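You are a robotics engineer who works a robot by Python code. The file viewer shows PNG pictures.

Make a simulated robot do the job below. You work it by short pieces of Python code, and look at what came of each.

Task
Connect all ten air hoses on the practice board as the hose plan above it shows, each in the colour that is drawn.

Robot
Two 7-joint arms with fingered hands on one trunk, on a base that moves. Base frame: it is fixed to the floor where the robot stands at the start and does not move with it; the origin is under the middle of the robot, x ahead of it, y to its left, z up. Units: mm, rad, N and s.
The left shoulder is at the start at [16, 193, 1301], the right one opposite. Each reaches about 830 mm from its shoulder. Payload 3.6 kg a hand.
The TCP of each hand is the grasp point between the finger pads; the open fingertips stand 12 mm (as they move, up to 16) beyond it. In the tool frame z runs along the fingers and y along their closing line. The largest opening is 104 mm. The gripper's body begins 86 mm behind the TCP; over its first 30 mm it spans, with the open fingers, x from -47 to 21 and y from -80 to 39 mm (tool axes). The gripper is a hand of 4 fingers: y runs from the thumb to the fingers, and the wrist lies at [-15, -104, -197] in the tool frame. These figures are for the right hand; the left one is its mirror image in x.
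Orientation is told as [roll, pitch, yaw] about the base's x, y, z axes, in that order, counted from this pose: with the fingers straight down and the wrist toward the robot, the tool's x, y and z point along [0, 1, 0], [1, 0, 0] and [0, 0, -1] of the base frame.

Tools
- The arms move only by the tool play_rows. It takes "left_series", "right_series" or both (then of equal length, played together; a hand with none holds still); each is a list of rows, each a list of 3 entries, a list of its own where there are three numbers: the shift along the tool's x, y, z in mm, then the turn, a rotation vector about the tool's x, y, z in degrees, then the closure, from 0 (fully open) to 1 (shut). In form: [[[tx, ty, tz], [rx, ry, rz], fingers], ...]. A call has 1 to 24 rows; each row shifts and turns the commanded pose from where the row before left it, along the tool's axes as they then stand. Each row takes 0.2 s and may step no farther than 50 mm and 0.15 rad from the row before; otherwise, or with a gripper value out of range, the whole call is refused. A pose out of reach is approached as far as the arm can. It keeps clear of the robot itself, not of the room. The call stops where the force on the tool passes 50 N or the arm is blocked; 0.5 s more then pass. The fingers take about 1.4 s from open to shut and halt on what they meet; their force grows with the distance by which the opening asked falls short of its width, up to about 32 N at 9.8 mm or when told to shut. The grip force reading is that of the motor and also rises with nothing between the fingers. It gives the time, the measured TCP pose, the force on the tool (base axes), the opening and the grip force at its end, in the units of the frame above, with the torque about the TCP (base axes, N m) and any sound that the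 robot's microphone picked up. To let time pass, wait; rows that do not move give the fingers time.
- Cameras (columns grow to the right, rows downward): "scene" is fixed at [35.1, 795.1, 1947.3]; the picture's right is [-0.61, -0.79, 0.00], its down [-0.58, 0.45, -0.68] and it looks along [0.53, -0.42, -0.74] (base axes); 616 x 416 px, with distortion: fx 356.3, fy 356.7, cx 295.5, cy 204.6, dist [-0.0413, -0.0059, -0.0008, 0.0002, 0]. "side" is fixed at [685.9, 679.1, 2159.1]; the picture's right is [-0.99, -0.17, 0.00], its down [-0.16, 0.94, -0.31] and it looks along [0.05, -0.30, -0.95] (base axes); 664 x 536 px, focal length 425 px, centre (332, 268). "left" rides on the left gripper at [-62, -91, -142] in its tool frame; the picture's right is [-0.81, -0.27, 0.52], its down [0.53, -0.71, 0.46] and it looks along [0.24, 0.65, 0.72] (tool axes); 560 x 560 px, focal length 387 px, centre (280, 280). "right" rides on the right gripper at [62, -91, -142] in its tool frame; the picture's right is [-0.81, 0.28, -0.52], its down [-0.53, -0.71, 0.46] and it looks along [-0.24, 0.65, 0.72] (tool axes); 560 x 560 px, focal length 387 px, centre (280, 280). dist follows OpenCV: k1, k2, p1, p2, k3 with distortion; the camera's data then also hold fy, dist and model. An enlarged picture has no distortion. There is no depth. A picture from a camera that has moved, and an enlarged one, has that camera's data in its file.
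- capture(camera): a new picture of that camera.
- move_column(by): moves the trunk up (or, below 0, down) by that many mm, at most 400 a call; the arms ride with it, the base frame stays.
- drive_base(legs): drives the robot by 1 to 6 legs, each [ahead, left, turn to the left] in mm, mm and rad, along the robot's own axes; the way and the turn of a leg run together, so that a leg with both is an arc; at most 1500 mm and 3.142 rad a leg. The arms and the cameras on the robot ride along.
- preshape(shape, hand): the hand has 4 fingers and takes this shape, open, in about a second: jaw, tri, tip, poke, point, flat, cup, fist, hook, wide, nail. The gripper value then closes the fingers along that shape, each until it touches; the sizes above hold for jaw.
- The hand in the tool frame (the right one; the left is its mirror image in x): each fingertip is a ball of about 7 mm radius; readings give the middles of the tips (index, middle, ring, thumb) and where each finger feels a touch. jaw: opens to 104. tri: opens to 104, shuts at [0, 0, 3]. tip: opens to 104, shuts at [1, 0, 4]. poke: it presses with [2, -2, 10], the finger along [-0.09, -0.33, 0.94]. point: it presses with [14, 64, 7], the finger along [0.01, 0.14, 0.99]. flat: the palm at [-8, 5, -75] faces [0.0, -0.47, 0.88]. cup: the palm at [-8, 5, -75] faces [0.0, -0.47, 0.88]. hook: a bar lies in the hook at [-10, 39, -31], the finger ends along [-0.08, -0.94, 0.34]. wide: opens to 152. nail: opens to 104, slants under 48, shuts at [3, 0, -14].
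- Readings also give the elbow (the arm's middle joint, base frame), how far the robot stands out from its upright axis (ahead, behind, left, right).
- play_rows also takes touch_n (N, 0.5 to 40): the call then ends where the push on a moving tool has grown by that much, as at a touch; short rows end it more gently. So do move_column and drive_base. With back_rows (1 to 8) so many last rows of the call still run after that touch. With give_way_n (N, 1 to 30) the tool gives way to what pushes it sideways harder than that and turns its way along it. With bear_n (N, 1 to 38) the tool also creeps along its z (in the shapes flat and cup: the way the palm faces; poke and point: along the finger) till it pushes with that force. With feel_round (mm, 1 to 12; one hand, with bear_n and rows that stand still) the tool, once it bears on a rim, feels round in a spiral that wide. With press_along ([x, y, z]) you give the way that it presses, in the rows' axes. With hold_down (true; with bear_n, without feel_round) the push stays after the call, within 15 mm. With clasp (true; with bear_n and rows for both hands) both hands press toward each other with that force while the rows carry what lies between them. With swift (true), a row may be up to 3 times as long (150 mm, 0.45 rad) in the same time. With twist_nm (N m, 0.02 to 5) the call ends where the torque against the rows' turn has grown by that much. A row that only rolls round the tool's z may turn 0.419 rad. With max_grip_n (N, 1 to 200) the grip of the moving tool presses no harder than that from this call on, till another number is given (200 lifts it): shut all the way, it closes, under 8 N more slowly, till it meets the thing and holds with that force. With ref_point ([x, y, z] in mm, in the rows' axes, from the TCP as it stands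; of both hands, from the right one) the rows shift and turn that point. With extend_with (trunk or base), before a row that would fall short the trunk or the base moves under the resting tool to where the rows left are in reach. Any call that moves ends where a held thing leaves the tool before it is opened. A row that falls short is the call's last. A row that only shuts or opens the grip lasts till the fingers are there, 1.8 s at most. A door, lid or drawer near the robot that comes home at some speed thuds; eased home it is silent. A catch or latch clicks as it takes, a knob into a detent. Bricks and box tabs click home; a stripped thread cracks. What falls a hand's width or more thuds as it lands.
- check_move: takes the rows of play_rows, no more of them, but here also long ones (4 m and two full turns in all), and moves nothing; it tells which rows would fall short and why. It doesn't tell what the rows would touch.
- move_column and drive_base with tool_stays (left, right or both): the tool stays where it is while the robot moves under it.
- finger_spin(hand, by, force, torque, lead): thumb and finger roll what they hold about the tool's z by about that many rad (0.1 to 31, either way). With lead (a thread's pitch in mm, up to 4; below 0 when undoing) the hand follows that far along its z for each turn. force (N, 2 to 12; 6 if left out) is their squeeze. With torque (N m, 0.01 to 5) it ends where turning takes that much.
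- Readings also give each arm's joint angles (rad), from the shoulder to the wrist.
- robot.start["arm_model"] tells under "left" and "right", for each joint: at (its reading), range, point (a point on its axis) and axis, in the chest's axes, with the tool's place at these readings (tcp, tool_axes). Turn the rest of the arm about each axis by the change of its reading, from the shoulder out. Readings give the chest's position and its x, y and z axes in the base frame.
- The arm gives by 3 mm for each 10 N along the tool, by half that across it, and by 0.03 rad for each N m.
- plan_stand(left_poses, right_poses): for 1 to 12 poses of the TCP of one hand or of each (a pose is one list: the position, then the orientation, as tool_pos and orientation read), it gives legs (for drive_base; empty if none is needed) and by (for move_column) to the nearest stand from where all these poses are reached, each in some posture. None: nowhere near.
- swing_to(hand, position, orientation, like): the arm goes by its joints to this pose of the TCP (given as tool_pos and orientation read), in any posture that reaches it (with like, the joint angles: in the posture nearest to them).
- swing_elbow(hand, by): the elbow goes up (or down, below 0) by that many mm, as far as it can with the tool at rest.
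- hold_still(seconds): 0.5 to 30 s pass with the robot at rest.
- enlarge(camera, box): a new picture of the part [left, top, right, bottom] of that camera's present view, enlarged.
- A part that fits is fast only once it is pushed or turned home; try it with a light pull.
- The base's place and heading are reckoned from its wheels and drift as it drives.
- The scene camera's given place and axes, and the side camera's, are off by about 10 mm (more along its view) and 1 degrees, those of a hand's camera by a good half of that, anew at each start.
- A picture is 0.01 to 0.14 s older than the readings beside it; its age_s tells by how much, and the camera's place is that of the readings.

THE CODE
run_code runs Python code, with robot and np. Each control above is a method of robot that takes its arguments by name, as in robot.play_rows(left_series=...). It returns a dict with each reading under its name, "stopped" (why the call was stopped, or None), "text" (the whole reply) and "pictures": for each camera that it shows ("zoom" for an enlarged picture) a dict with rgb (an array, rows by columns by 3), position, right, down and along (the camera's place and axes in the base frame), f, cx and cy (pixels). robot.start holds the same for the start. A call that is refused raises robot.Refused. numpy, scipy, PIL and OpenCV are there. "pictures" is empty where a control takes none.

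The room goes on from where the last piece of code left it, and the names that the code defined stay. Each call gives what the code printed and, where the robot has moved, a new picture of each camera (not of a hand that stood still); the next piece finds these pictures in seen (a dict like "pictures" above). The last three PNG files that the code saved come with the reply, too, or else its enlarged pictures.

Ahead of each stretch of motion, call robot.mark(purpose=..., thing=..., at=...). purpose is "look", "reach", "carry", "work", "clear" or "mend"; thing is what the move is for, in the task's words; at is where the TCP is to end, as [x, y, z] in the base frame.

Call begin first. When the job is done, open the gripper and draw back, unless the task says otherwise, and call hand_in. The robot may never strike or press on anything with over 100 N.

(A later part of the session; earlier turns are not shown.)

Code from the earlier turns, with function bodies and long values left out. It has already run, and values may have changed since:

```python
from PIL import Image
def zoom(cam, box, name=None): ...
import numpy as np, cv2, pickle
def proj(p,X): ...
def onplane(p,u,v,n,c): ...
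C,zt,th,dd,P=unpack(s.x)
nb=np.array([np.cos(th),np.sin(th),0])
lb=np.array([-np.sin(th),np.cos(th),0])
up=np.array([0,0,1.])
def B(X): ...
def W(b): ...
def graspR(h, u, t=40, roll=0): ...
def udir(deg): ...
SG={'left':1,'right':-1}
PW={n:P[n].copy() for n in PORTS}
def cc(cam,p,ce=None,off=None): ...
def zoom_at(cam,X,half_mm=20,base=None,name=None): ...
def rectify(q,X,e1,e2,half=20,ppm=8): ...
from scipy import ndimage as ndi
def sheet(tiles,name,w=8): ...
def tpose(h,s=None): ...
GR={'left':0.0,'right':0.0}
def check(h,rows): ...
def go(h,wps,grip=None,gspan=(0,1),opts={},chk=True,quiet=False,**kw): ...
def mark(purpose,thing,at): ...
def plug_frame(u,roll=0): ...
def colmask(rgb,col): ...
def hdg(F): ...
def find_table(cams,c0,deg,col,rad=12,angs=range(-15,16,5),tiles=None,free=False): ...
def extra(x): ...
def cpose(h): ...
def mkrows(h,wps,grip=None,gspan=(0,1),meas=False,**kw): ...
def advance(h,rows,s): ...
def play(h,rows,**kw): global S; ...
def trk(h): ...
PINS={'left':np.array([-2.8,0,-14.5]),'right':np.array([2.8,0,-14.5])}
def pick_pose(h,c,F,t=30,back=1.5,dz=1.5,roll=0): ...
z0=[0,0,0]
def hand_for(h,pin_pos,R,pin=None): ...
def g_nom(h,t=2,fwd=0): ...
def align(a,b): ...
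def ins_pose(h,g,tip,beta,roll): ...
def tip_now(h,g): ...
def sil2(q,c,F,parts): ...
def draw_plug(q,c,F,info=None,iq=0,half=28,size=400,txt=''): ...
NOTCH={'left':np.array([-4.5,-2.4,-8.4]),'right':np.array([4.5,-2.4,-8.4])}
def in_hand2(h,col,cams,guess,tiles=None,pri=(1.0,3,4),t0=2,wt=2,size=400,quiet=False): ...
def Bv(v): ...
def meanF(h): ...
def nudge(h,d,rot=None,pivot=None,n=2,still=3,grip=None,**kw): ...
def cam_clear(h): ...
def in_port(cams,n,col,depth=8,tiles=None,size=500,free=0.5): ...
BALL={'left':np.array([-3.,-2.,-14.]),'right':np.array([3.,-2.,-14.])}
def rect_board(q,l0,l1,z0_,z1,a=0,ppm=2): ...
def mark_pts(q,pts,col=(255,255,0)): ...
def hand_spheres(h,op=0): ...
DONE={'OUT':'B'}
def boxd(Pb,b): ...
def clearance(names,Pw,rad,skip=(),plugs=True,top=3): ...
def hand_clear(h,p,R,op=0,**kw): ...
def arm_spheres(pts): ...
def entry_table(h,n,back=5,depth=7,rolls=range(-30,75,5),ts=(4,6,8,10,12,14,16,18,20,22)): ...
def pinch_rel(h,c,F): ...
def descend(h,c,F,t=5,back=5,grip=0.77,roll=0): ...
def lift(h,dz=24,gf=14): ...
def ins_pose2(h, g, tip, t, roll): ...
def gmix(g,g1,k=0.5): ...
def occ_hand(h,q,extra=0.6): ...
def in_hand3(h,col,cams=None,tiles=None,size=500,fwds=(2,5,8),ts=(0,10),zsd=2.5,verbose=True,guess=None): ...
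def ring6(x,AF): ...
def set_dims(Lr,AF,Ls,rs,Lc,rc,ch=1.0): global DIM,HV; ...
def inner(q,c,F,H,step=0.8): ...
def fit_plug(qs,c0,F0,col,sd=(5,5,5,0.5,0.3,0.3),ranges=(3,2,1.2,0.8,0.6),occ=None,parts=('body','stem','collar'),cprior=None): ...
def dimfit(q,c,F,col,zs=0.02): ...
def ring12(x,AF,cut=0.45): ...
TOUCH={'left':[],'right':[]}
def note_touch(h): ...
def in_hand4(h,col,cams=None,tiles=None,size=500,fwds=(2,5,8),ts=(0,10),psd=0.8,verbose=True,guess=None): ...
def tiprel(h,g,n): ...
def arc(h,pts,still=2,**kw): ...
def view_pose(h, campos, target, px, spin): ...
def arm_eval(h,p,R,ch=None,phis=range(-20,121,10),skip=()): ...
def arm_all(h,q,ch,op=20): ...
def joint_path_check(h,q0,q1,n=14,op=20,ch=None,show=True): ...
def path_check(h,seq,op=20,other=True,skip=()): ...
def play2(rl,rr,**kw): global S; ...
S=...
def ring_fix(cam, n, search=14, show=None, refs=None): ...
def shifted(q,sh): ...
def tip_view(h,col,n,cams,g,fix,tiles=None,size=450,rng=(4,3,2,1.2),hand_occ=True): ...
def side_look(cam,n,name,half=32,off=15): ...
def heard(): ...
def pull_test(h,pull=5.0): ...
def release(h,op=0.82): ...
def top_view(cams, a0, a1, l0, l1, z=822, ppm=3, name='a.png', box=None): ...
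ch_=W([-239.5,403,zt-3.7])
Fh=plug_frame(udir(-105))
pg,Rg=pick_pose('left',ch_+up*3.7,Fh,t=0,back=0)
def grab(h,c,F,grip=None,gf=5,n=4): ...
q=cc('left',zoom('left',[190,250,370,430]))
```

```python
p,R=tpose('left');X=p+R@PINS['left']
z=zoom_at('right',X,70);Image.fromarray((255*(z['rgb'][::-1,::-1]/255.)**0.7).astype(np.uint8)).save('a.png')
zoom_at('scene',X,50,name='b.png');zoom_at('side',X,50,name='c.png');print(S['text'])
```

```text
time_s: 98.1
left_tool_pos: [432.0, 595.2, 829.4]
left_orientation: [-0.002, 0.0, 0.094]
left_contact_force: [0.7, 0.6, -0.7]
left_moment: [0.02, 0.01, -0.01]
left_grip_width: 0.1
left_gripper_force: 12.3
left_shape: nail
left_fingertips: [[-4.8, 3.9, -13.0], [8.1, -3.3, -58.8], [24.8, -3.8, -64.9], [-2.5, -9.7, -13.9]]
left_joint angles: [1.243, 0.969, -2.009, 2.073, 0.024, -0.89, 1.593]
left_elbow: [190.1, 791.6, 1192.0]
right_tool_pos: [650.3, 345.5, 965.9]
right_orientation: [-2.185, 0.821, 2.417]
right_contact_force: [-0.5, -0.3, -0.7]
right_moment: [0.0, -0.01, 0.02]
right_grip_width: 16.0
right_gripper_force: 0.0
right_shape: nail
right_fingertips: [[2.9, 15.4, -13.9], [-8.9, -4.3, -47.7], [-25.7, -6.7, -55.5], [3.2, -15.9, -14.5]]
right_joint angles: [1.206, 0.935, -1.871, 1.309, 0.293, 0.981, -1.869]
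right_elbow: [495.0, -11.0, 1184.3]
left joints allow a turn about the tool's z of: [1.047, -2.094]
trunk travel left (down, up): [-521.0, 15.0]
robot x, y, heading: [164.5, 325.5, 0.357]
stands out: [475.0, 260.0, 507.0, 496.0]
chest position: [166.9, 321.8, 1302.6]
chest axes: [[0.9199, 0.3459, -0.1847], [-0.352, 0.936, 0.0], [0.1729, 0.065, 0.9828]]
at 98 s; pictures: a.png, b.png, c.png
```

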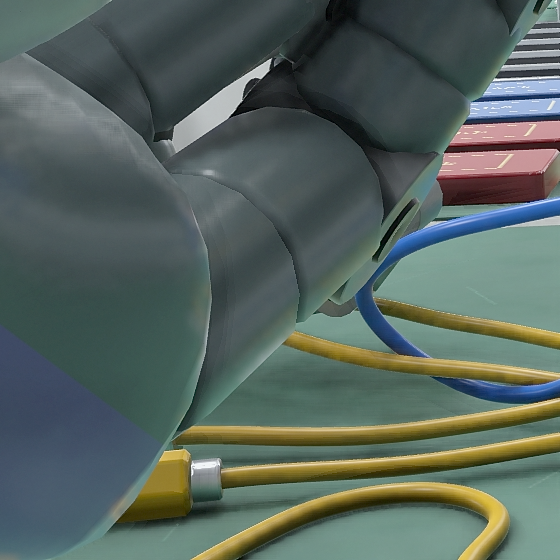

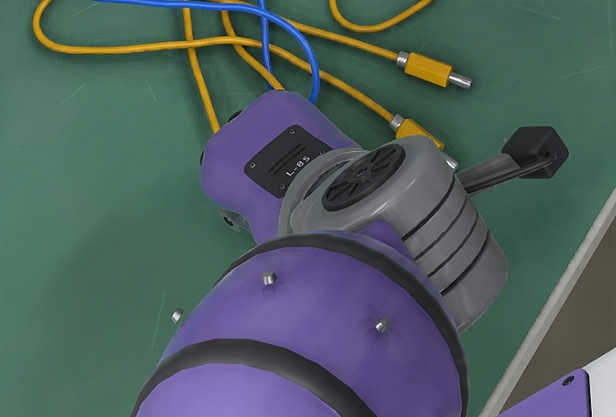

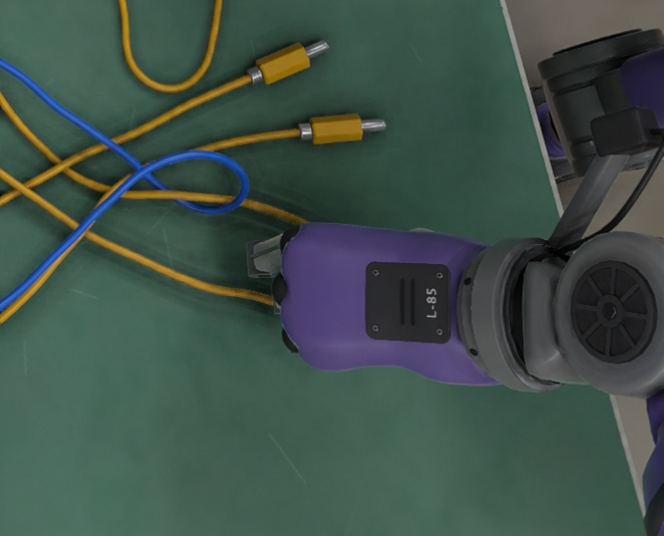

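```python
def pinpose(h,b,hd,t=0,roll=0):
    R=graspR(h,udir(hd),t,roll);return W(b)-R@PINS[h],R
wps=[pinpose('left',[-290,440,852],-120),pinpose('left',[-340,530,868],-140),pinpose('left',[-370,640,895],-150)]
go('left',wps,ds=24,opts=dict(max_grip_n=25))
top_view(['side'],-420,0,220,700,ppm=2)
```

```text
left t 102.1 tcp [-367.41  640.21  881.6 ] F(a,l,z) [ 0.58  0.42 -0.6 ] w 0.1 gf 25.2 tips [-4.5, 5.1, -11.9] [-3.3, -4.1, -17.4] q [ 1.63  1.78 -2.25  1.87  2.29 -0.58 -1.65] el [-609.  746. 1284.] stopped: None
   | left joints allow a turn about the tool's z of: [2.967, -0.524]
   rows 13 err [ 0.6 -1.1  1.1] [0.24 0.1  0.1 ]
at 102 s; pictures: scene, left, side, a.png
```

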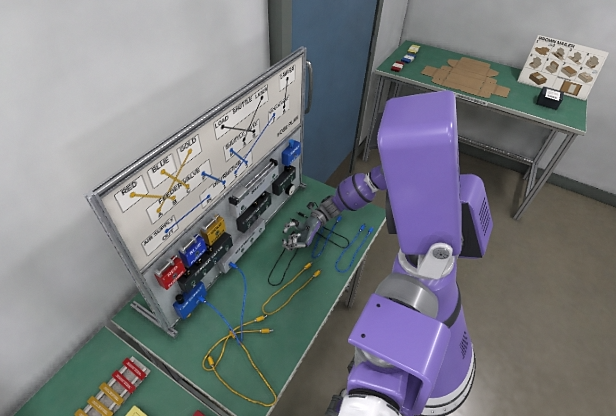

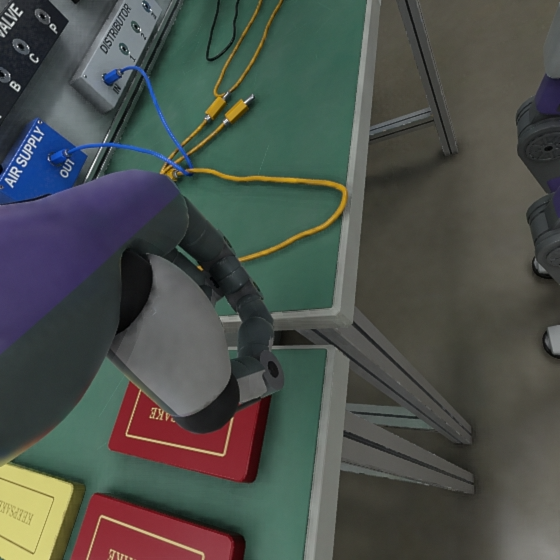

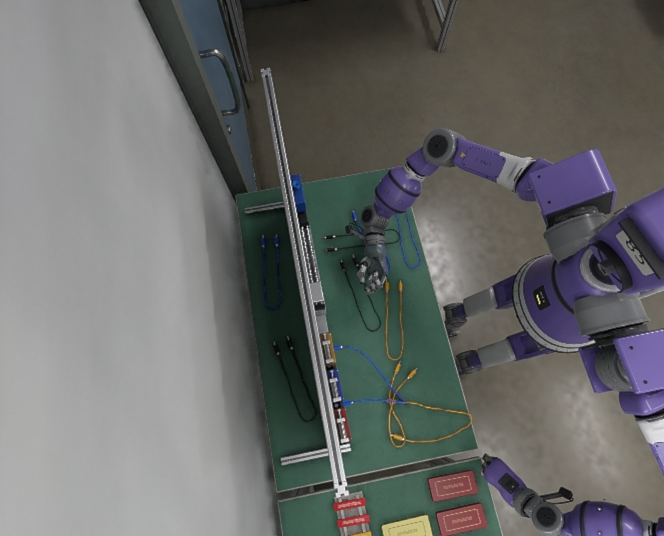

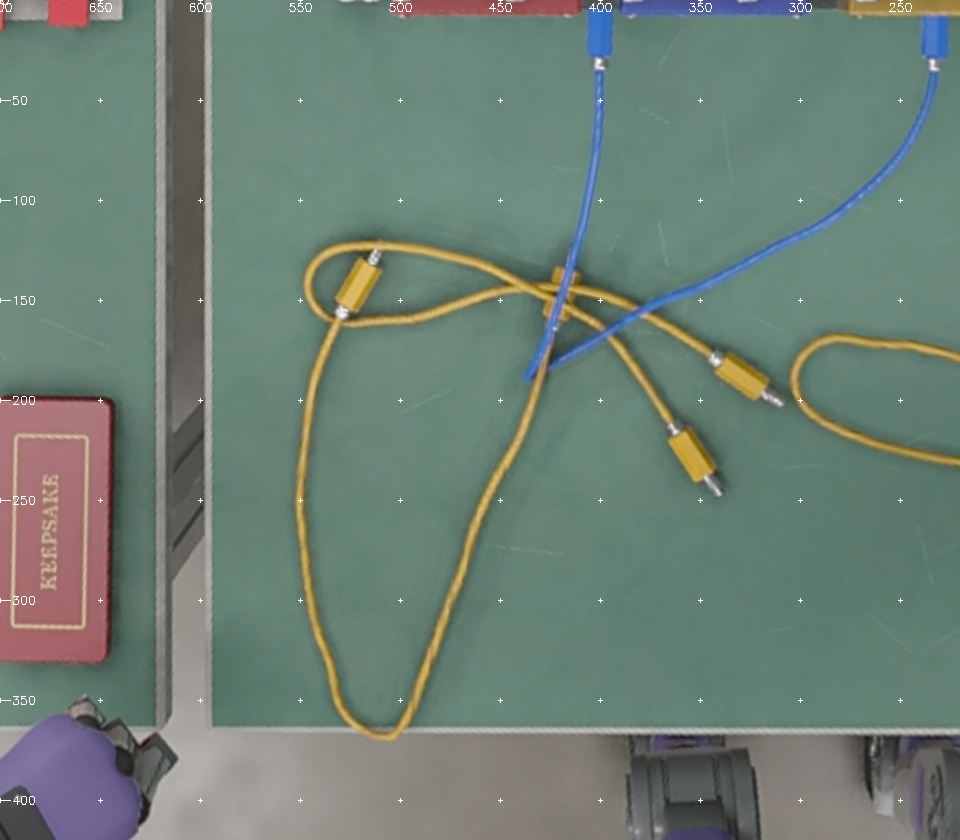

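```python
zoom('side',[375,388,425,452],'a.png')
zoom('scene',[195,312,275,382],'b.png')
z=zoom('right',[230,160,400,290]);Image.fromarray((255*(z['rgb'][::-1,::-1]/255.)**0.7).astype(np.uint8)).save('c.png')
```

```text
at 103 s; pictures: a.png, b.png, c.png
```

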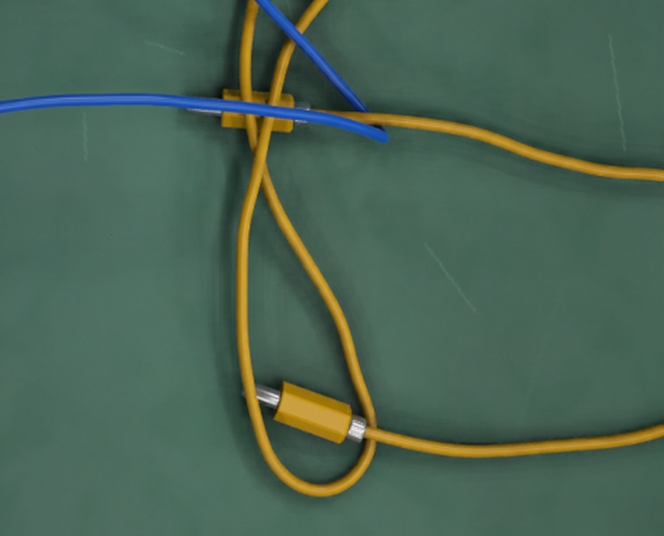

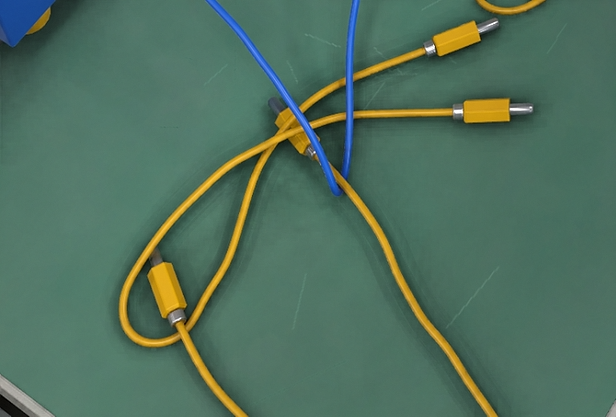

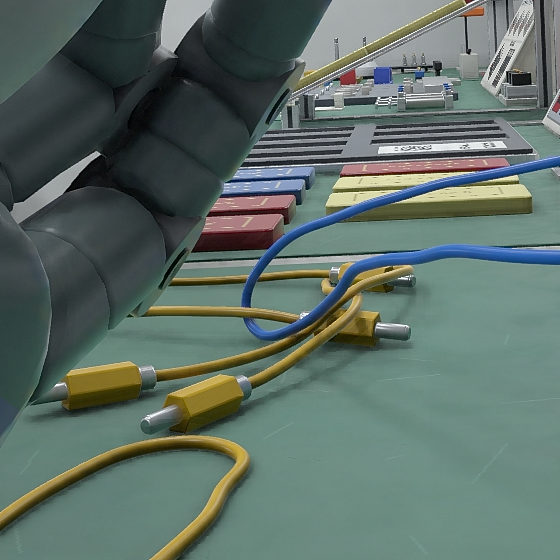

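```python
def entry_table(h,n,back=5,depth=15,rolls=range(-30,50,5),ts=range(4,26,2),done=(),need=3):
    for k in done:DONE[k]='x'
    out=[]
    for ro in rolls:
        for t in ts:
            R=graspR(h,nb,t,ro);p=PW[n]-nb*(25+back-depth)-R@np.array([-3.5*SG[h],-1.5,-10]);cl=hand_clear(h,p,R,op=0,top=8);cl=[c for c in cl if not(c[2] in('th','i','thIP','iDIP') and not c[1].startswith('plug') and c[0]>-1)]
            if cl[0][0]>=need:out.append('%d:t%d(%s %.0f)'%(ro,t,cl[0][1],cl[0][0]));break
        else:out.append('%d:--(%s %s %.0f)'%(ro,cl[0][1],cl[0][2],cl[0][0]))
    for k in done:DONE.pop(k)
    print(h,n,' '.join(out))
entry_table('left','FV_A');entry_table('left','FV_B',done=['FV_A']);entry_table('left','FV_C',done=['FV_A','FV_B'])
entry_table('left','RED');entry_table('left','BLUE',done=['RED']);entry_table('left','GOLD',done=['BLUE'])
entry_table('left','FV_P',done=['FV_C','GOLD']);entry_table('left','D1');entry_table('left','D2',done=['D1']);entry_table('left','D3',done=['D2'])
entry_table('right','D1');entry_table('right','D2');entry_table('right','D3',done=['D2'])
```

```text
left FV_A -30:t24(GOLD 8) -25:t24(GOLD 8) -20:t24(GOLD 8) -15:t24(GOLD 8) -10:t24(GOLD 8) -5:t24(GOLD 8) 0:t24(GOLD 8) 5:t22(BLUE 3) 10:t20(BLUE 3) 15:t14(BLUE 5) 20:t14(PANEL 7) 25:t14(PANEL 7) 30:t14(PANEL 7) 35:t14(PANEL 7) 40:t14(PANEL 7) 45:t14(PANEL 7)
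left FV_B -30:t22(SHUT 6) -25:t20(SHUT 6) -20:t14(PANEL 7) -15:t20(GOLD 3) -10:t24(GOLD 8) -5:t24(plugFV_A 8) 0:t24(plugFV_A 5) 5:--(plugFV_A iPIP 1) 10:--(plugFV_A iPIP -3) 15:--(plugFV_A iPIP -7) 20:--(plugFV_A iPIP -12) 25:--(plugFV_A iPIP -16) 30:--(plugFV_A iPIP -12) 35:--(plugFV_A iPIP -7) 40:--(plugFV_A i -6) 45:--(plugFV_A i -9)
left FV_C -30:t24(SHUT 8) -25:t24(SHUT 8) -20:t24(SHUT 8) -15:t24(SHUT 8) -10:t24(SHUT 8) -5:t22(SHUT 4) 0:t14(plugFV_B 5) 5:--(plugFV_B iPIP 1) 10:--(plugFV_B iPIP -3) 15:--(plugFV_B iPIP -7) 20:--(plugFV_B iPIP -12) 25:--(plugFV_B iPIP -16) 30:--(plugFV_B iPIP -12) 35:--(plugFV_B iPIP -7) 40:--(plugFV_B i -6) 45:--(plugFV_B i -9)
left RED -30:t14(PANEL 7) -25:t14(PANEL 7) -20:t14(PANEL 7) -15:t14(PANEL 7) -10:t14(PANEL 7) -5:t14(PANEL 7) 0:t14(PANEL 7) 5:t14(PANEL 7) 10:t14(PANEL 7) 15:t14(PANEL 7) 20:t14(PANEL 7) 25:t14(PANEL 7) 30:t14(PANEL 7) 35:t14(PANEL 7) 40:t14(PANEL 7) 45:t14(PANEL 7)
left BLUE -30:t14(PANEL 7) -25:t14(PANEL 7) -20:t14(PANEL 7) -15:t14(PANEL 7) -10:t14(PANEL 7) -5:t14(PANEL 7) 0:t14(PANEL 7) 5:t14(PANEL 7) 10:t14(PANEL 7) 15:t14(PANEL 7) 20:t14(PANEL 7) 25:t14(PANEL 7) 30:t14(PANEL 7) 35:t14(PANEL 7) 40:t14(PANEL 7) 45:t14(PANEL 7)
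left GOLD -30:t14(PANEL 7) -25:t14(PANEL 7) -20:t14(PANEL 7) -15:t14(PANEL 7) -10:t14(PANEL 7) -5:t14(PANEL 7) 0:t14(PANEL 7) 5:t14(PANEL 7) 10:t14(PANEL 7) 15:t14(PANEL 7) 20:t14(PANEL 7) 25:t14(PANEL 7) 30:t14(PANEL 7) 35:t14(PANEL 7) 40:t14(PANEL 7) 45:t14(PANEL 7)
left FV_P -30:t24(SHUT 8) -25:t24(SHUT 8) -20:t24(SHUT 8) -15:t24(SHUT 8) -10:t24(SHUT 8) -5:t24(SHUT 8) 0:t24(SHUT 8) 5:t22(SHUT 4) 10:--(plugFV_C iPIP 1) 15:--(plugFV_C iPIP -2) 20:--(plugFV_C iPIP -5) 25:--(plugFV_C iPIP -6) 30:--(plugFV_C iPIP -5) 35:--(plugFV_C iPIP -2) 40:--(plugFV_C i -5) 45:--(plugFV_C i -8)
left D1 -30:t24(SV 8) -25:t24(SV 8) -20:t24(SV 8) -15:t24(SV 8) -10:t24(SV 8) -5:t22(SV 6) 0:t20(SOL60 4) 5:t22(SHUT 9) 10:t22(SHUT 5) 15:t24(plugIN 6) 20:t24(plugIN 4) 25:t24(plugIN 4) 30:t24(plugIN 4) 35:t24(plugIN 6) 40:--(plugIN i 2) 45:--(plugIN i 0)
left D2 -30:t20(VV 4) -25:t14(VV 6) -20:t22(SV 5) -15:t24(SV 8) -10:t24(SV 8) -5:t22(SV 6) 0:t20(SOL10 4) 5:t22(plugD1 3) 10:--(plugD1 iPIP -2) 15:--(plugD1 iPIP -6) 20:--(plugD1 iPIP -9) 25:--(plugD1 iPIP -11) 30:--(plugD1 iPIP -9) 35:--(plugD1 iPIP -6) 40:--(plugD1 i -7) 45:--(plugD1 i -11)
left D3 -30:t24(VV 8) -25:t24(VV 8) -20:t24(VV 8) -15:t24(VV 8) -10:t24(VV 8) -5:t20(VV 4) 0:t18(SHUT 3) 5:t22(plugD2 3) 10:--(plugD2 iPIP -2) 15:--(plugD2 iPIP -6) 20:--(plugD2 iPIP -9) 25:--(plugD2 iPIP -11) 30:--(plugD2 iPIP -9) 35:--(plugD2 iPIP -6) 40:--(plugD2 i -7) 45:--(plugD2 i -11)
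right D1 -30:--(plugIN thb -4) -25:--(plugIN thb -2) -20:--(plugIN thb 1) -15:t24(plugIN 5) -10:t24(FV 8) -5:t22(FV 6) 0:t20(GOLD 6) 5:t22(GOLD 9) 10:t22(GOLD 5) 15:t24(GOLD 8) 20:t22(GOLD 4) 25:t14(PANEL 7) 30:t22(SHUT 5) 35:t24(SHUT 8) 40:t24(SHUT 8) 45:t24(SHUT 8)
right D2 -30:t24(FV 8) -25:t24(FV 8) -20:t24(FV 8) -15:t24(FV 8) -10:t24(FV 8) -5:t22(FV 6) 0:t14(GOLD 3) 5:t14(PANEL 7) 10:t18(SHUT 3) 15:t22(SHUT 4) 20:t24(SHUT 8) 25:t24(SHUT 8) 30:t24(SHUT 8) 35:t24(SHUT 8) 40:t24(SHUT 8) 45:t24(SHUT 8)
right D3 -30:--(plugD2 thb -14) -25:--(plugD2 thb -11) -20:--(plugD2 thb -6) -15:--(plugD2 thb -4) -10:--(plugD2 thb -1) -5:t14(plugD2 3) 0:t18(SHUT 3) 5:t22(plugD2 6) 10:t22(SHUT 5) 15:t24(SHUT 8) 20:t24(SHUT 8) 25:t24(SHUT 8) 30:t24(SHUT 8) 35:t24(SHUT 8) 40:t24(SHUT 8) 45:t24(SHUT 8)
at 103 s; pictures: none, as the robot has not moved
```

```python
def ik_report(h,p,R,ch=None,br=None,phis=range(0,121,20)):
    out=[]
    for ph,q,mg,cl,pts in arm_eval(h,p,R,ch,phis):
        if br is None or np.sign(q[5])==br:out.append('%d:%.2f%s'%(ph,mg,'' if cl[0]>10 else '!'))
    return ' '.join(out)
for n,ro in(('FV_A',20),('FV_B',-20),('FV_B',0),('FV_C',0),('RED',20),('BLUE',10),('GOLD',20)):
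    R=graspR('left',nb,14,ro);print(n,ro,ik_report('left',PW[n]-nb*17-R@NOTCH['left'],R,br=-1))
T=[];c,F=find_table(['side','scene'],W([-142,521,zt]),-25,'Y',tiles=T,free=True);sheet(T,'a.png')
pg,Rg=pick_pose('left',c,F,t=10,back=5);print('pick',ik_report('left',pg,Rg,br=-1),hand_clear('left',pg,Rg,op=12,top=4))
```

```text
FV_A 20 0:0.13 20:0.09 40:0.13 60:0.23 80:0.40 100:0.34 120:0.28
FV_B -20 0:0.06 20:0.07 80:0.02 100:0.11 120:0.23
FV_B 0 0:0.14 20:0.04 40:0.01 60:0.04 80:0.15 100:0.30 120:0.23
FV_C 0 0:0.06 20:0.06 40:0.03 60:0.06 80:0.16 100:0.29 120:0.25
RED 20 60:0.07 80:0.26 100:0.45 120:0.37
BLUE 10 80:0.09 100:0.29 120:0.28
GOLD 20 60:0.04 80:0.20 100:0.26 120:0.24
plug [-141.55  520.6   824.73] hdg -29.8 pitch -2.7 roll -1 score 0.92 inl 207/257
pick 0:0.40 20:0.65 40:0.59 60:0.57 80:0.61 100:0.57 120:0.31 [(-2.0, 'TABLE', 'th'), (50.0, 'TABLE2', 'iPIP'), (64.6, 'BOXES', 'iPIP'), (88.2, 'RACK', 'iPIP')]
at 103 s; pictures: a.png
```

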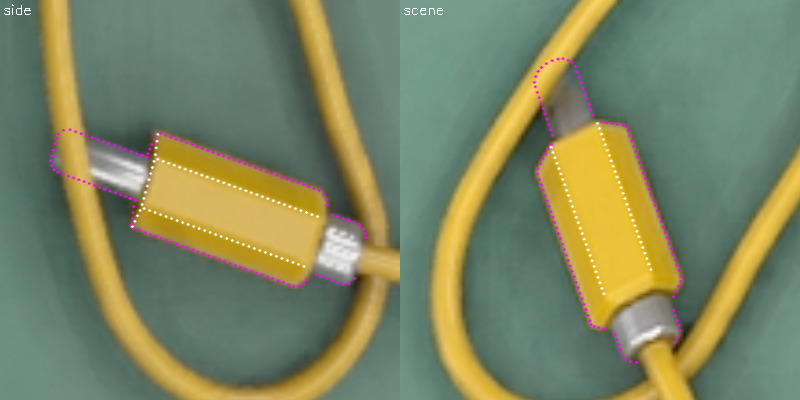

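```python
c[2]=zt;F=plug_frame(udir(-29.8))
pg,Rg=pick_pose('left',c,F,t=8,back=4)
mark('reach','yellow air hose plug',pg)
go('left',[(W([-270,590,900]),graspR('left',udir(-95),4,0)),(pg+up*50,Rg),(pg+up*24,Rg)],grip=0.81,gspan=(0,0.5));trk('left')
T=[];c,F=find_table(['left'],c,-30,'Y',rad=3,angs=(-3,0,3),tiles=T);sheet(T,'a.png');print(pinch_rel('left',c,F))
```

```text
left t 107.7 tcp [-147.31  523.16  837.  ] F(a,l,z) [ 0.61 -0.65  0.2 ] w 19.9 gf 0.0 tips [-2.4, 16.8, -12.8] [-2.3, -18.2, -14.7] q [ 1.31  0.85 -1.89  1.77  0.47 -1.37  2.44] el [-367.  656. 1191.] stopped: None
   | left joints allow a turn about the tool's z of: [6.283, -1.571]
   rows 18 err [-1.6 -0.4  0.8] [ 0.51  0.24 -0.  ]
   meas-cmd [-1.64  0.2   0.77] [ 0.51  0.24 -0.  ]
plug [-140.84  520.45  825.48] hdg -30.3 pitch -0.0 roll 2 score 0.60 inl 73/127
[-6.12  0.1  26.28]
at 108 s; pictures: scene, left, side, a.png
```

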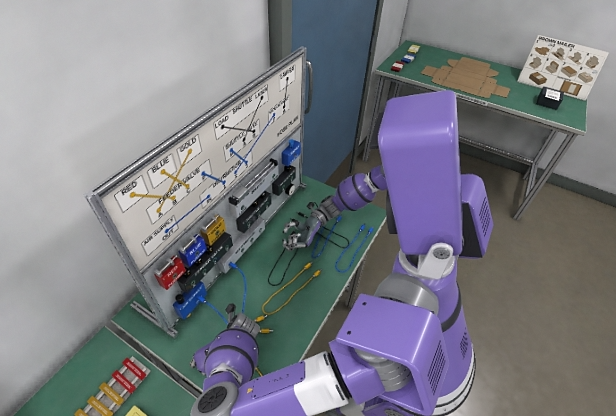

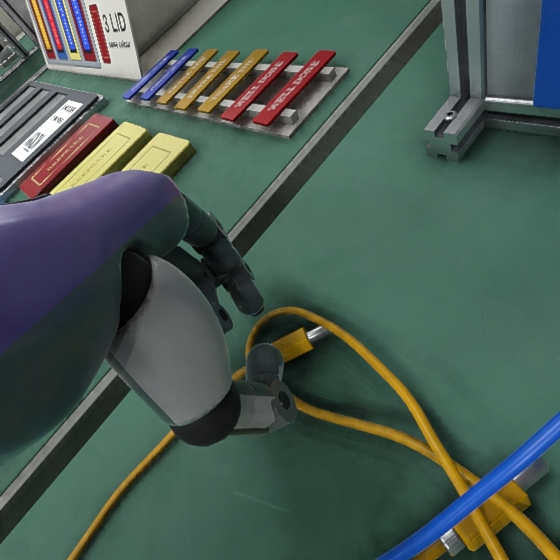

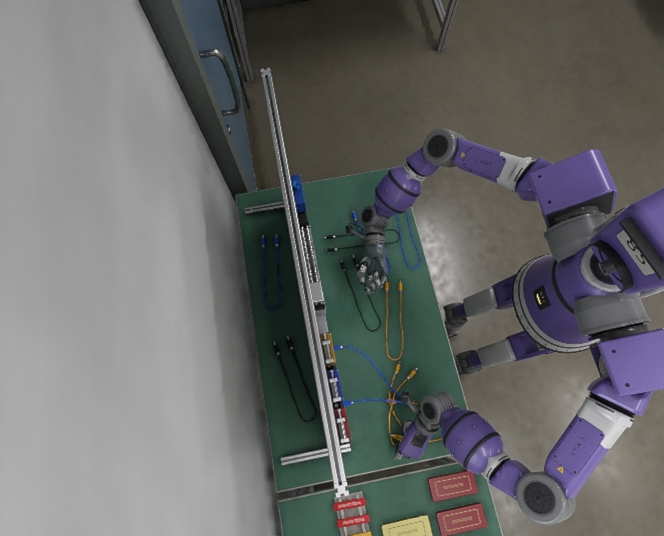

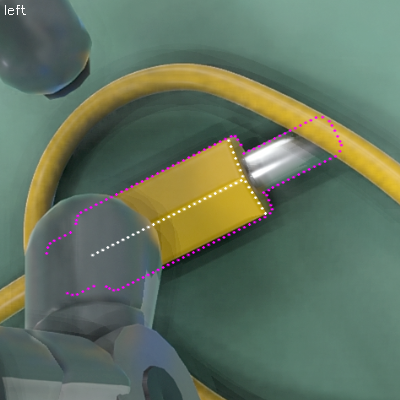

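```python
def take(h,c,F,t=8,back=4,side=0,n=5):
    pg,Rg=pick_pose(h,c,F,t=t,back=back);pg=pg+F[:,1]*side
    go(h,[(pg+up*12,Rg),(pg+up*1.5,Rg)],ds=9,blend=0.3,meas=True,quiet=True,chk=False);print('low: pinch rel plug',pinch_rel(h,c,F),S[h+'_contact_force'],S['stopped'])
    grab(h,c,F,n=n)
take('left',c,F,side=-1)
mark('carry','yellow air hose plug to FEEDER VALVE A',PW['FV_A']-nb*25)
lift('left',32,gf=14);note_touch('left')
T=[];g=in_hand4('left','Y',tiles=T);sheet(T,'a.png')
```

```text
low: pinch rel plug [-1.23  0.65  3.94] [1.8, 0.6, 3.4] None
pressed: pinch rel plug [-0.94  0.75  5.04] [0.65 0.11 3.56] None
shut: pinch rel plug [-1.25  0.41  4.95] w 15.6 gf 1.4 [-2.8, 15.6, -14.6] [-1.7, -12.1, -15.0]
left t 112.4 tcp [-144.08  522.38  846.8 ] F(a,l,z) [-0.46 -0.36  0.  ] w 0.3 gf 7.9 tips [-3.7, 4.7, -12.8] [-2.0, -7.0, -15.4] q [ 1.33  0.87 -1.88  1.79  0.49 -1.36  2.41] el [-368.  657. 1199.] stopped: None
   | left joints allow a turn about the tool's z of: [6.283, -1.571]
in hand ['left'] seat [-3.3 -2.  -9.5] c [-8.28 -5.34 -5.93] tip [-32.74  -1.46  -2.49] tilt 8.0 yaw 8.9 | tip world [-117.16  504.93  853.91] hdg -21.5 pitch 0.1 score 60 inl 46/206
    runners-up [(59, 0.3), (58, -1.9), (56, -2.1), (52, -4.5), (47, -1.6)]
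at 112 s; pictures: scene, left, side, a.png
```

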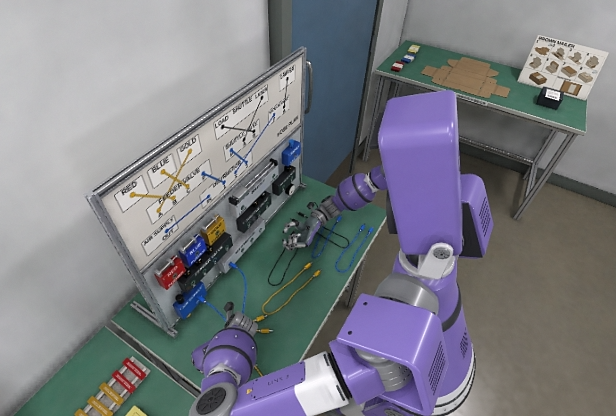

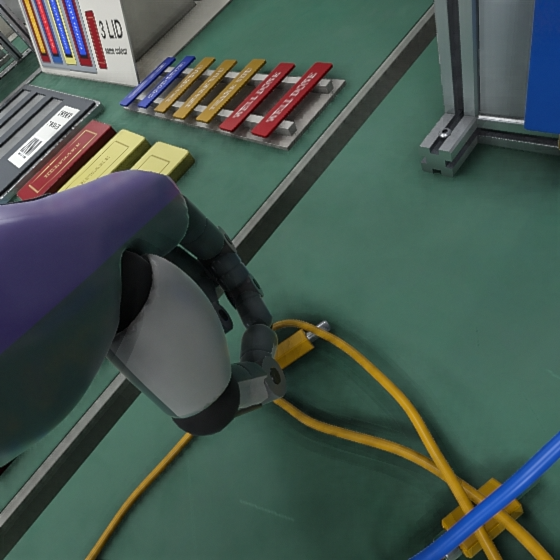

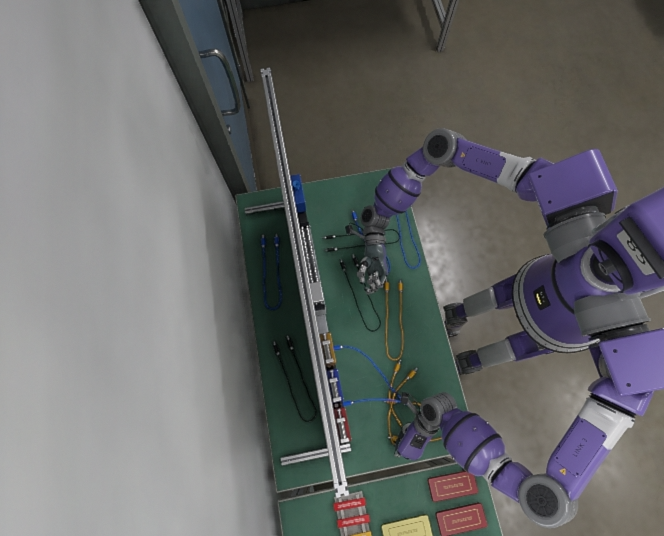

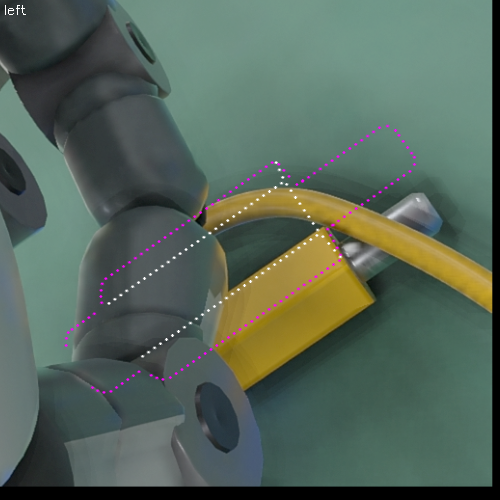

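```python
p,R=tpose('left');X=p+R@PINS['left']
z=zoom_at('right',X,60);Image.fromarray((255*(z['rgb'][::-1,::-1]/255.)**0.6).astype(np.uint8)).save('a.png')
zoom_at('side',X,45,name='b.png');zoom('left',[190,260,370,440],'c.png');
```

```text
at 112 s; pictures: a.png, b.png, c.png
```

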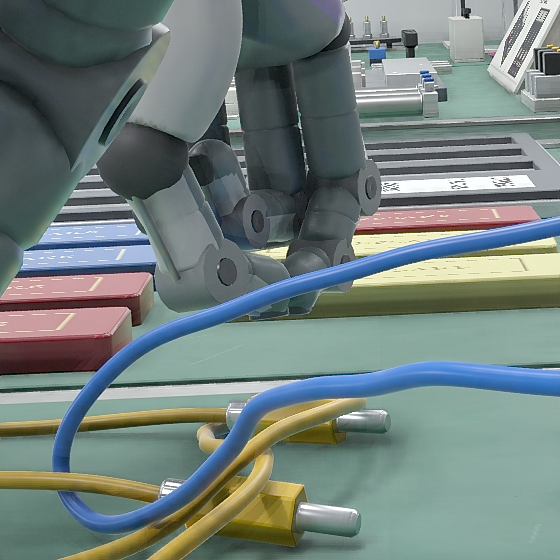

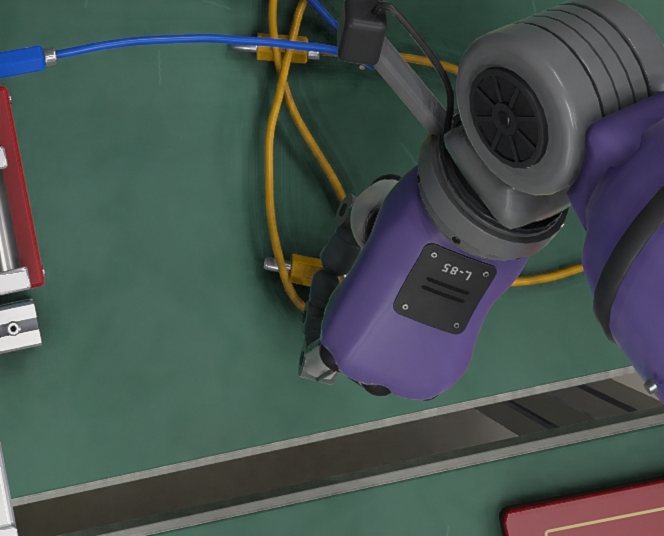

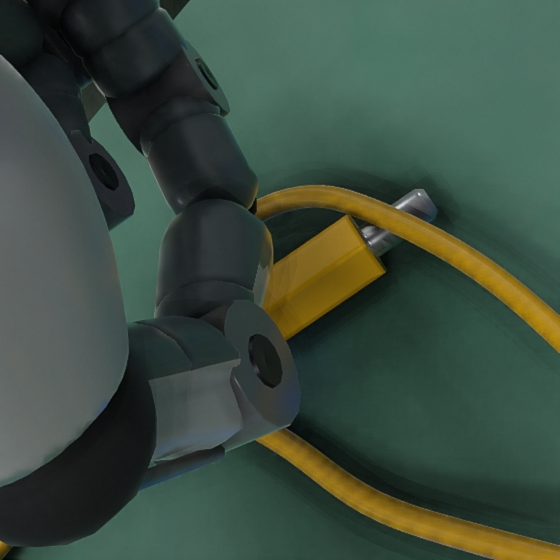

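```python
def trace(cam,guess,col,z=821.8,half=14):
    # centre line point and heading of a hose near guess (board coords a,l)
    X=W([*guess,z]);q=cc(cam,zoom_at(cam,X,half+12));im=rectify(q,X,nb,lb,half,5);m=colmask(im,col)>0.5
    lab,n=ndi.label(m);yy,xx=np.mgrid[:m.shape[0],:m.shape[1]];d=np.hypot(xx-half*5,yy-half*5);k=lab[m][d[m].argmin()];m=(lab==k)
    i=d[m].argmin();c0=np.array([xx[m][i],yy[m][i]]);m&=np.hypot(xx-c0[0],yy-c0[1])<9*5
    Pn=np.c_[xx[m],yy[m]]/5-half;c=Pn.mean(0);u=np.linalg.svd(Pn-c)[2][0];return np.array(guess)+c,np.degrees(np.arctan2(u[1],u[0]))
print(trace('scene',[-335,487],'Y'))
top_view(['scene'],-400,-80,380,600,ppm=2.5)
```

```text
Traceback (most recent call last):
  File "code104", line 8, in <module>
    print(trace('scene',[-335,487],'Y'))
          ~~~~~^^^^^^^^^^^^^^^^^^^^^^^^
  File "code104", line 5, in trace
    lab,n=ndi.label(m);yy,xx=np.mgrid[:m.shape[0],:m.shape[1]];d=np.hypot(xx-half*5,yy-half*5);k=lab[m][d[m].argmin()];m=(lab==k)
                                                                                                        ~~~~~~~~~~~^^
ValueError: attempt to get argmin of an empty sequence
at 112 s; pictures: 592_zoom.png
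```

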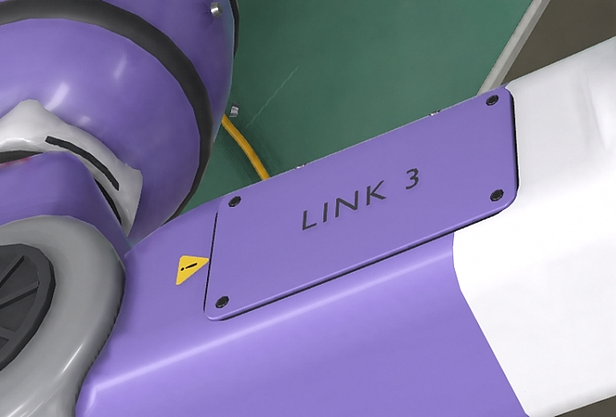

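```python
import inspect, time
names=['zoom','zoom_at','cc','proj','onplane','tri','ray','rectify','top_view','sheet','scan','detect_port','BA','add_plugs','find_table','plug_frame','hdg','in_hand4','note_touch','ring_fix','tip_view','side_look','in_port','trace','mark','go','mkrows','check','play','play2','rows_of','nudge','arc','tpose','cpose','brief','trk','meanF','heard','graspR','pick_pose','pinpose','hand_for','ins_pose2','tip_now','tiprel','pinch_rel','take','grab','lift','pull_test','release','aik','fkw','chest','chest_at','arm_eval','ik_report','hand_clear','path_check','joint_path_check','clearance','arm_spheres','view_pose','entry_table','leg_to','pose','colmask']
from PIL import Image
ps={}
for c in ['scene','side','left','right']:
    r=robot.capture(camera=c)
    ps[c]=r['pictures'][c]
im=Image.new('RGB',(1280,1100))
im.paste(Image.fromarray(ps['scene']['rgb']),(0,0))
im.paste(Image.fromarray(ps['side']['rgb']),(616,0))
im.paste(Image.fromarray(ps['left']['rgb']),(0,540))
im.paste(Image.fromarray(ps['right']['rgb']),(616,540))
im.save('a.png')
print(S['text'])
import dis
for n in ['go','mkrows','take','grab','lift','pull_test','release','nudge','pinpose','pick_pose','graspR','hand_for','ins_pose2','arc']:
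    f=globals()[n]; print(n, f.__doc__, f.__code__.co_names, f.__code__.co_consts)
print(PINS,NOTCH,BALL,z0)
```

```text
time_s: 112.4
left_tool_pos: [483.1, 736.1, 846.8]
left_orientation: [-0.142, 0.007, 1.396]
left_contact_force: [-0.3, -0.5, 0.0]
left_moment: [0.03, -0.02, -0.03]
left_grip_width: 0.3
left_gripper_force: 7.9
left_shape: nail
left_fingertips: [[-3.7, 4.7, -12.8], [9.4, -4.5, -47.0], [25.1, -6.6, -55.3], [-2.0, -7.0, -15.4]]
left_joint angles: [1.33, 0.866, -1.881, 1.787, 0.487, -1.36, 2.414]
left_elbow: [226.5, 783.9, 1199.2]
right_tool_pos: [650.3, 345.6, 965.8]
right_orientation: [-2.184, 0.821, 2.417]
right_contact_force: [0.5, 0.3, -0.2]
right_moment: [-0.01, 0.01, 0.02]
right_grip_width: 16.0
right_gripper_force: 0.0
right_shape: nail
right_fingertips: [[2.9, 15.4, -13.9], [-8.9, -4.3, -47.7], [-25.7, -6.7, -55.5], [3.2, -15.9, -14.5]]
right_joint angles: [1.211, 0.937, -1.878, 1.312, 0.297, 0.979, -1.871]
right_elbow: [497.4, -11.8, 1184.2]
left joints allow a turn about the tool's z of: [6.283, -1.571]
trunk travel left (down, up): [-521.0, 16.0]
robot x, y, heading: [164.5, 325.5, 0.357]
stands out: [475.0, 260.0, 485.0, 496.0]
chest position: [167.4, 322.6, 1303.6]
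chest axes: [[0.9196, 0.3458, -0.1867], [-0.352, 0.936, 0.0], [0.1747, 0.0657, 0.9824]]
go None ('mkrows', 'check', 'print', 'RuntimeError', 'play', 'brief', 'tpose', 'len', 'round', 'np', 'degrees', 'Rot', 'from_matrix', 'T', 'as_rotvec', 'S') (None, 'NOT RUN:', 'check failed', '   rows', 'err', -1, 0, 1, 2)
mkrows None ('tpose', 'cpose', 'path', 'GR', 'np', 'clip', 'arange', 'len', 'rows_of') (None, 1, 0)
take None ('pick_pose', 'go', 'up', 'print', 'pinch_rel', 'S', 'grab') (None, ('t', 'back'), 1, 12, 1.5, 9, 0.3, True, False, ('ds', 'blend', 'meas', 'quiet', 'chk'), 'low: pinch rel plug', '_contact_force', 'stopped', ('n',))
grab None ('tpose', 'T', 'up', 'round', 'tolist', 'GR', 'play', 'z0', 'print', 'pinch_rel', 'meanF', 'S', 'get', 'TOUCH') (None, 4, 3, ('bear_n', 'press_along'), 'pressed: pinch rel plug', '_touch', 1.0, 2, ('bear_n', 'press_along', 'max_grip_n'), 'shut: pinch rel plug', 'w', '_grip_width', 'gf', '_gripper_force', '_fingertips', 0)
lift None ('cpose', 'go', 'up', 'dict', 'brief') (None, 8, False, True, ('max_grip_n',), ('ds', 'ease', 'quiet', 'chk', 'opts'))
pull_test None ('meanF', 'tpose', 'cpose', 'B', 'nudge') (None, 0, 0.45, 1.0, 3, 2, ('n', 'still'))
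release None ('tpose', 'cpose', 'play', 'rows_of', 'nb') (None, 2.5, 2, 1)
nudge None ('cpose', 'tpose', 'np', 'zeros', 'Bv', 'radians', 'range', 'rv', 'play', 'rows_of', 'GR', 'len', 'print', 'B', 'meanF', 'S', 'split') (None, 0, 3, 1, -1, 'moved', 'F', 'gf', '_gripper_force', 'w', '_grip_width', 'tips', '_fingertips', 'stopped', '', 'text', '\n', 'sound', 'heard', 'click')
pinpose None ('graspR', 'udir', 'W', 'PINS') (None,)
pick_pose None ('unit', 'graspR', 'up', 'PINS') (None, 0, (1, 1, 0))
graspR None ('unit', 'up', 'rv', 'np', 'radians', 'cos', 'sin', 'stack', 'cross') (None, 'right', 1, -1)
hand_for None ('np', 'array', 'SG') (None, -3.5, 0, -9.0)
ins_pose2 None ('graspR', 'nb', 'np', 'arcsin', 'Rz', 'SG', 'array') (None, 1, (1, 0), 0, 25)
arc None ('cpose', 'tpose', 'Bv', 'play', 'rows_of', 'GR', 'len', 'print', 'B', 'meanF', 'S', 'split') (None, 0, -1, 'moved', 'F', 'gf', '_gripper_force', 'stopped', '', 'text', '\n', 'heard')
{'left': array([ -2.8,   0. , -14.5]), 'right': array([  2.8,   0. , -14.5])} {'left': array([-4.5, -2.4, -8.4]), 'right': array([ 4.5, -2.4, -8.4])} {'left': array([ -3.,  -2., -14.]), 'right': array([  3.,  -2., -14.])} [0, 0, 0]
at 112 s; pictures: a.png
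```

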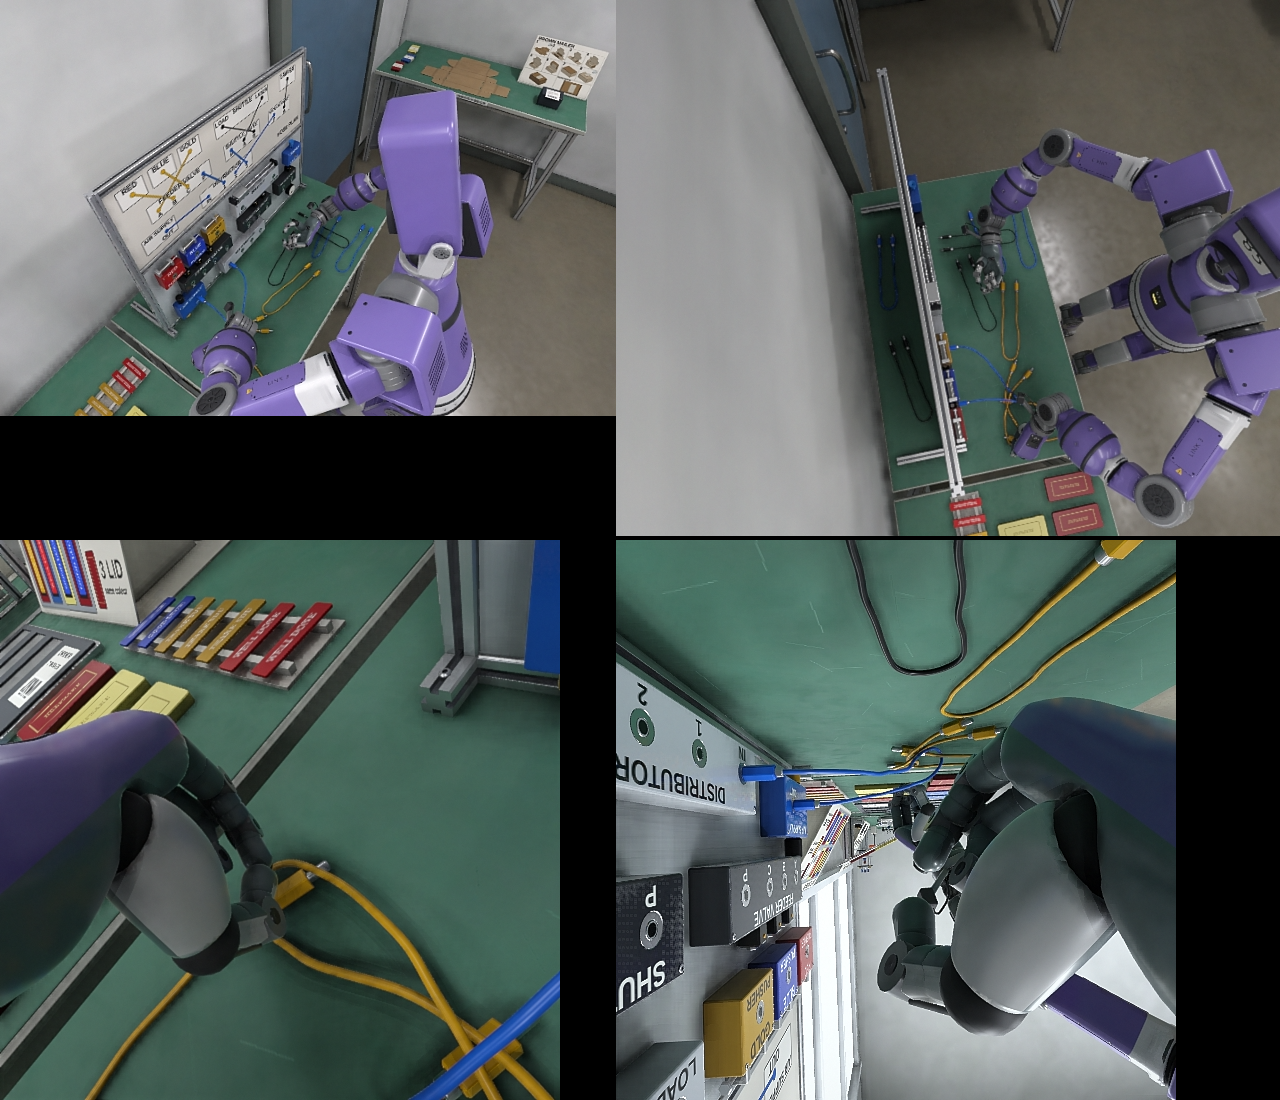

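```python
top_view(['side'],-400,60,180,620,ppm=2.2,name='a.png')
zoom('scene',[150,220,370,400],'b.png')
zoom('side',[330,270,500,500],'c.png')
```

```text
at 112 s; pictures: a.png, b.png, c.png
```

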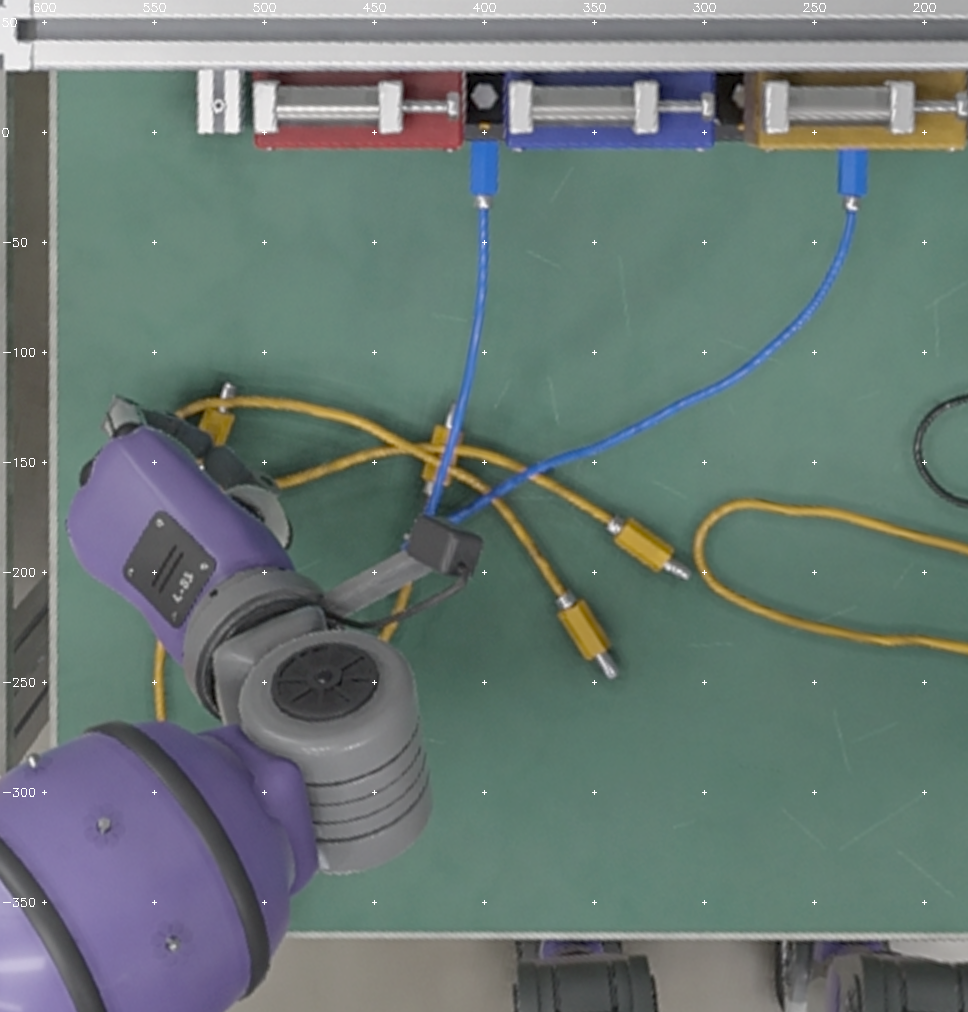

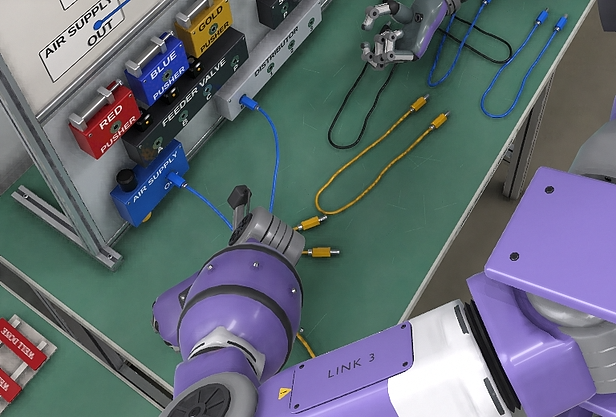

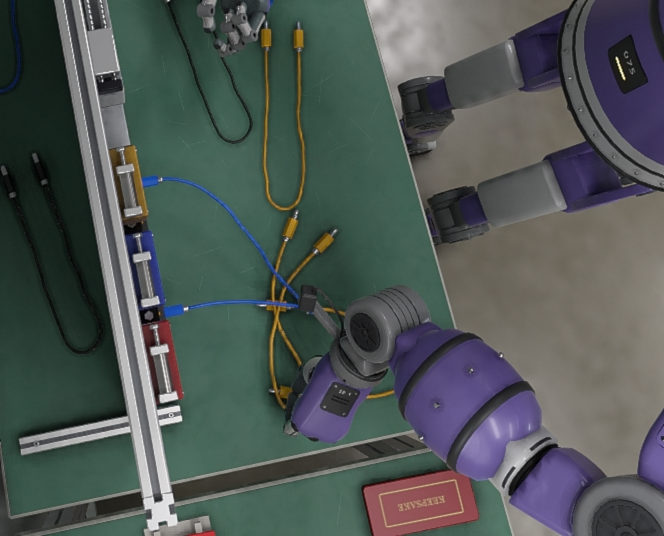

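```python
h='left'
p0,R0=cpose(h)
print(B(p0), GR)
ph,Rh=pinpose(h,[-335,487,860],-18,0,0)
print(B(ph), np.round(Rh,2))
mid=(p0+up*25+ (ph-p0)*0.15, R0)
rows=mkrows(h,[mid,(ph,Rh)],grip=0.80,gspan=(0.2,0.9))
print(len(rows) if not isinstance(rows,tuple) else [type(x) for x in rows])
print(check(h,rows if not isinstance(rows,tuple) else rows[0]))
print(hand_clear(h,ph,Rh,20))
pe,Re=pinpose(h,[-430,580,1030],-18,0,0)
ik_report(h,ph,Rh)
ik_report(h,pe,Re)
```

```text
[-142.46  521.57  847.7 ] {'left': 1.0, 'right': 0.85}
[-337.66  487.87  845.5 ] [[-1.   -0.03  0.  ]
 [-0.03  1.    0.  ]
 [-0.    0.   -1.  ]]
[<class 'list'>, <class 'list'>]
(True, 'every row is in reach\nleft fingertips at the last pose, as now bent (base frame): [[316.0, 642.0, 858.0], [304.0, 632.0, 892.0], [288.0, 629.0, 900.0], [315.0, 630.0, 860.0]]')
[(31.5, 'TABLE', 'th'), (93.6, 'TABLE2', 'iPIP'), (97.0, 'BOXES', 'iPIP')]
at 112 s; pictures: scene, side
```

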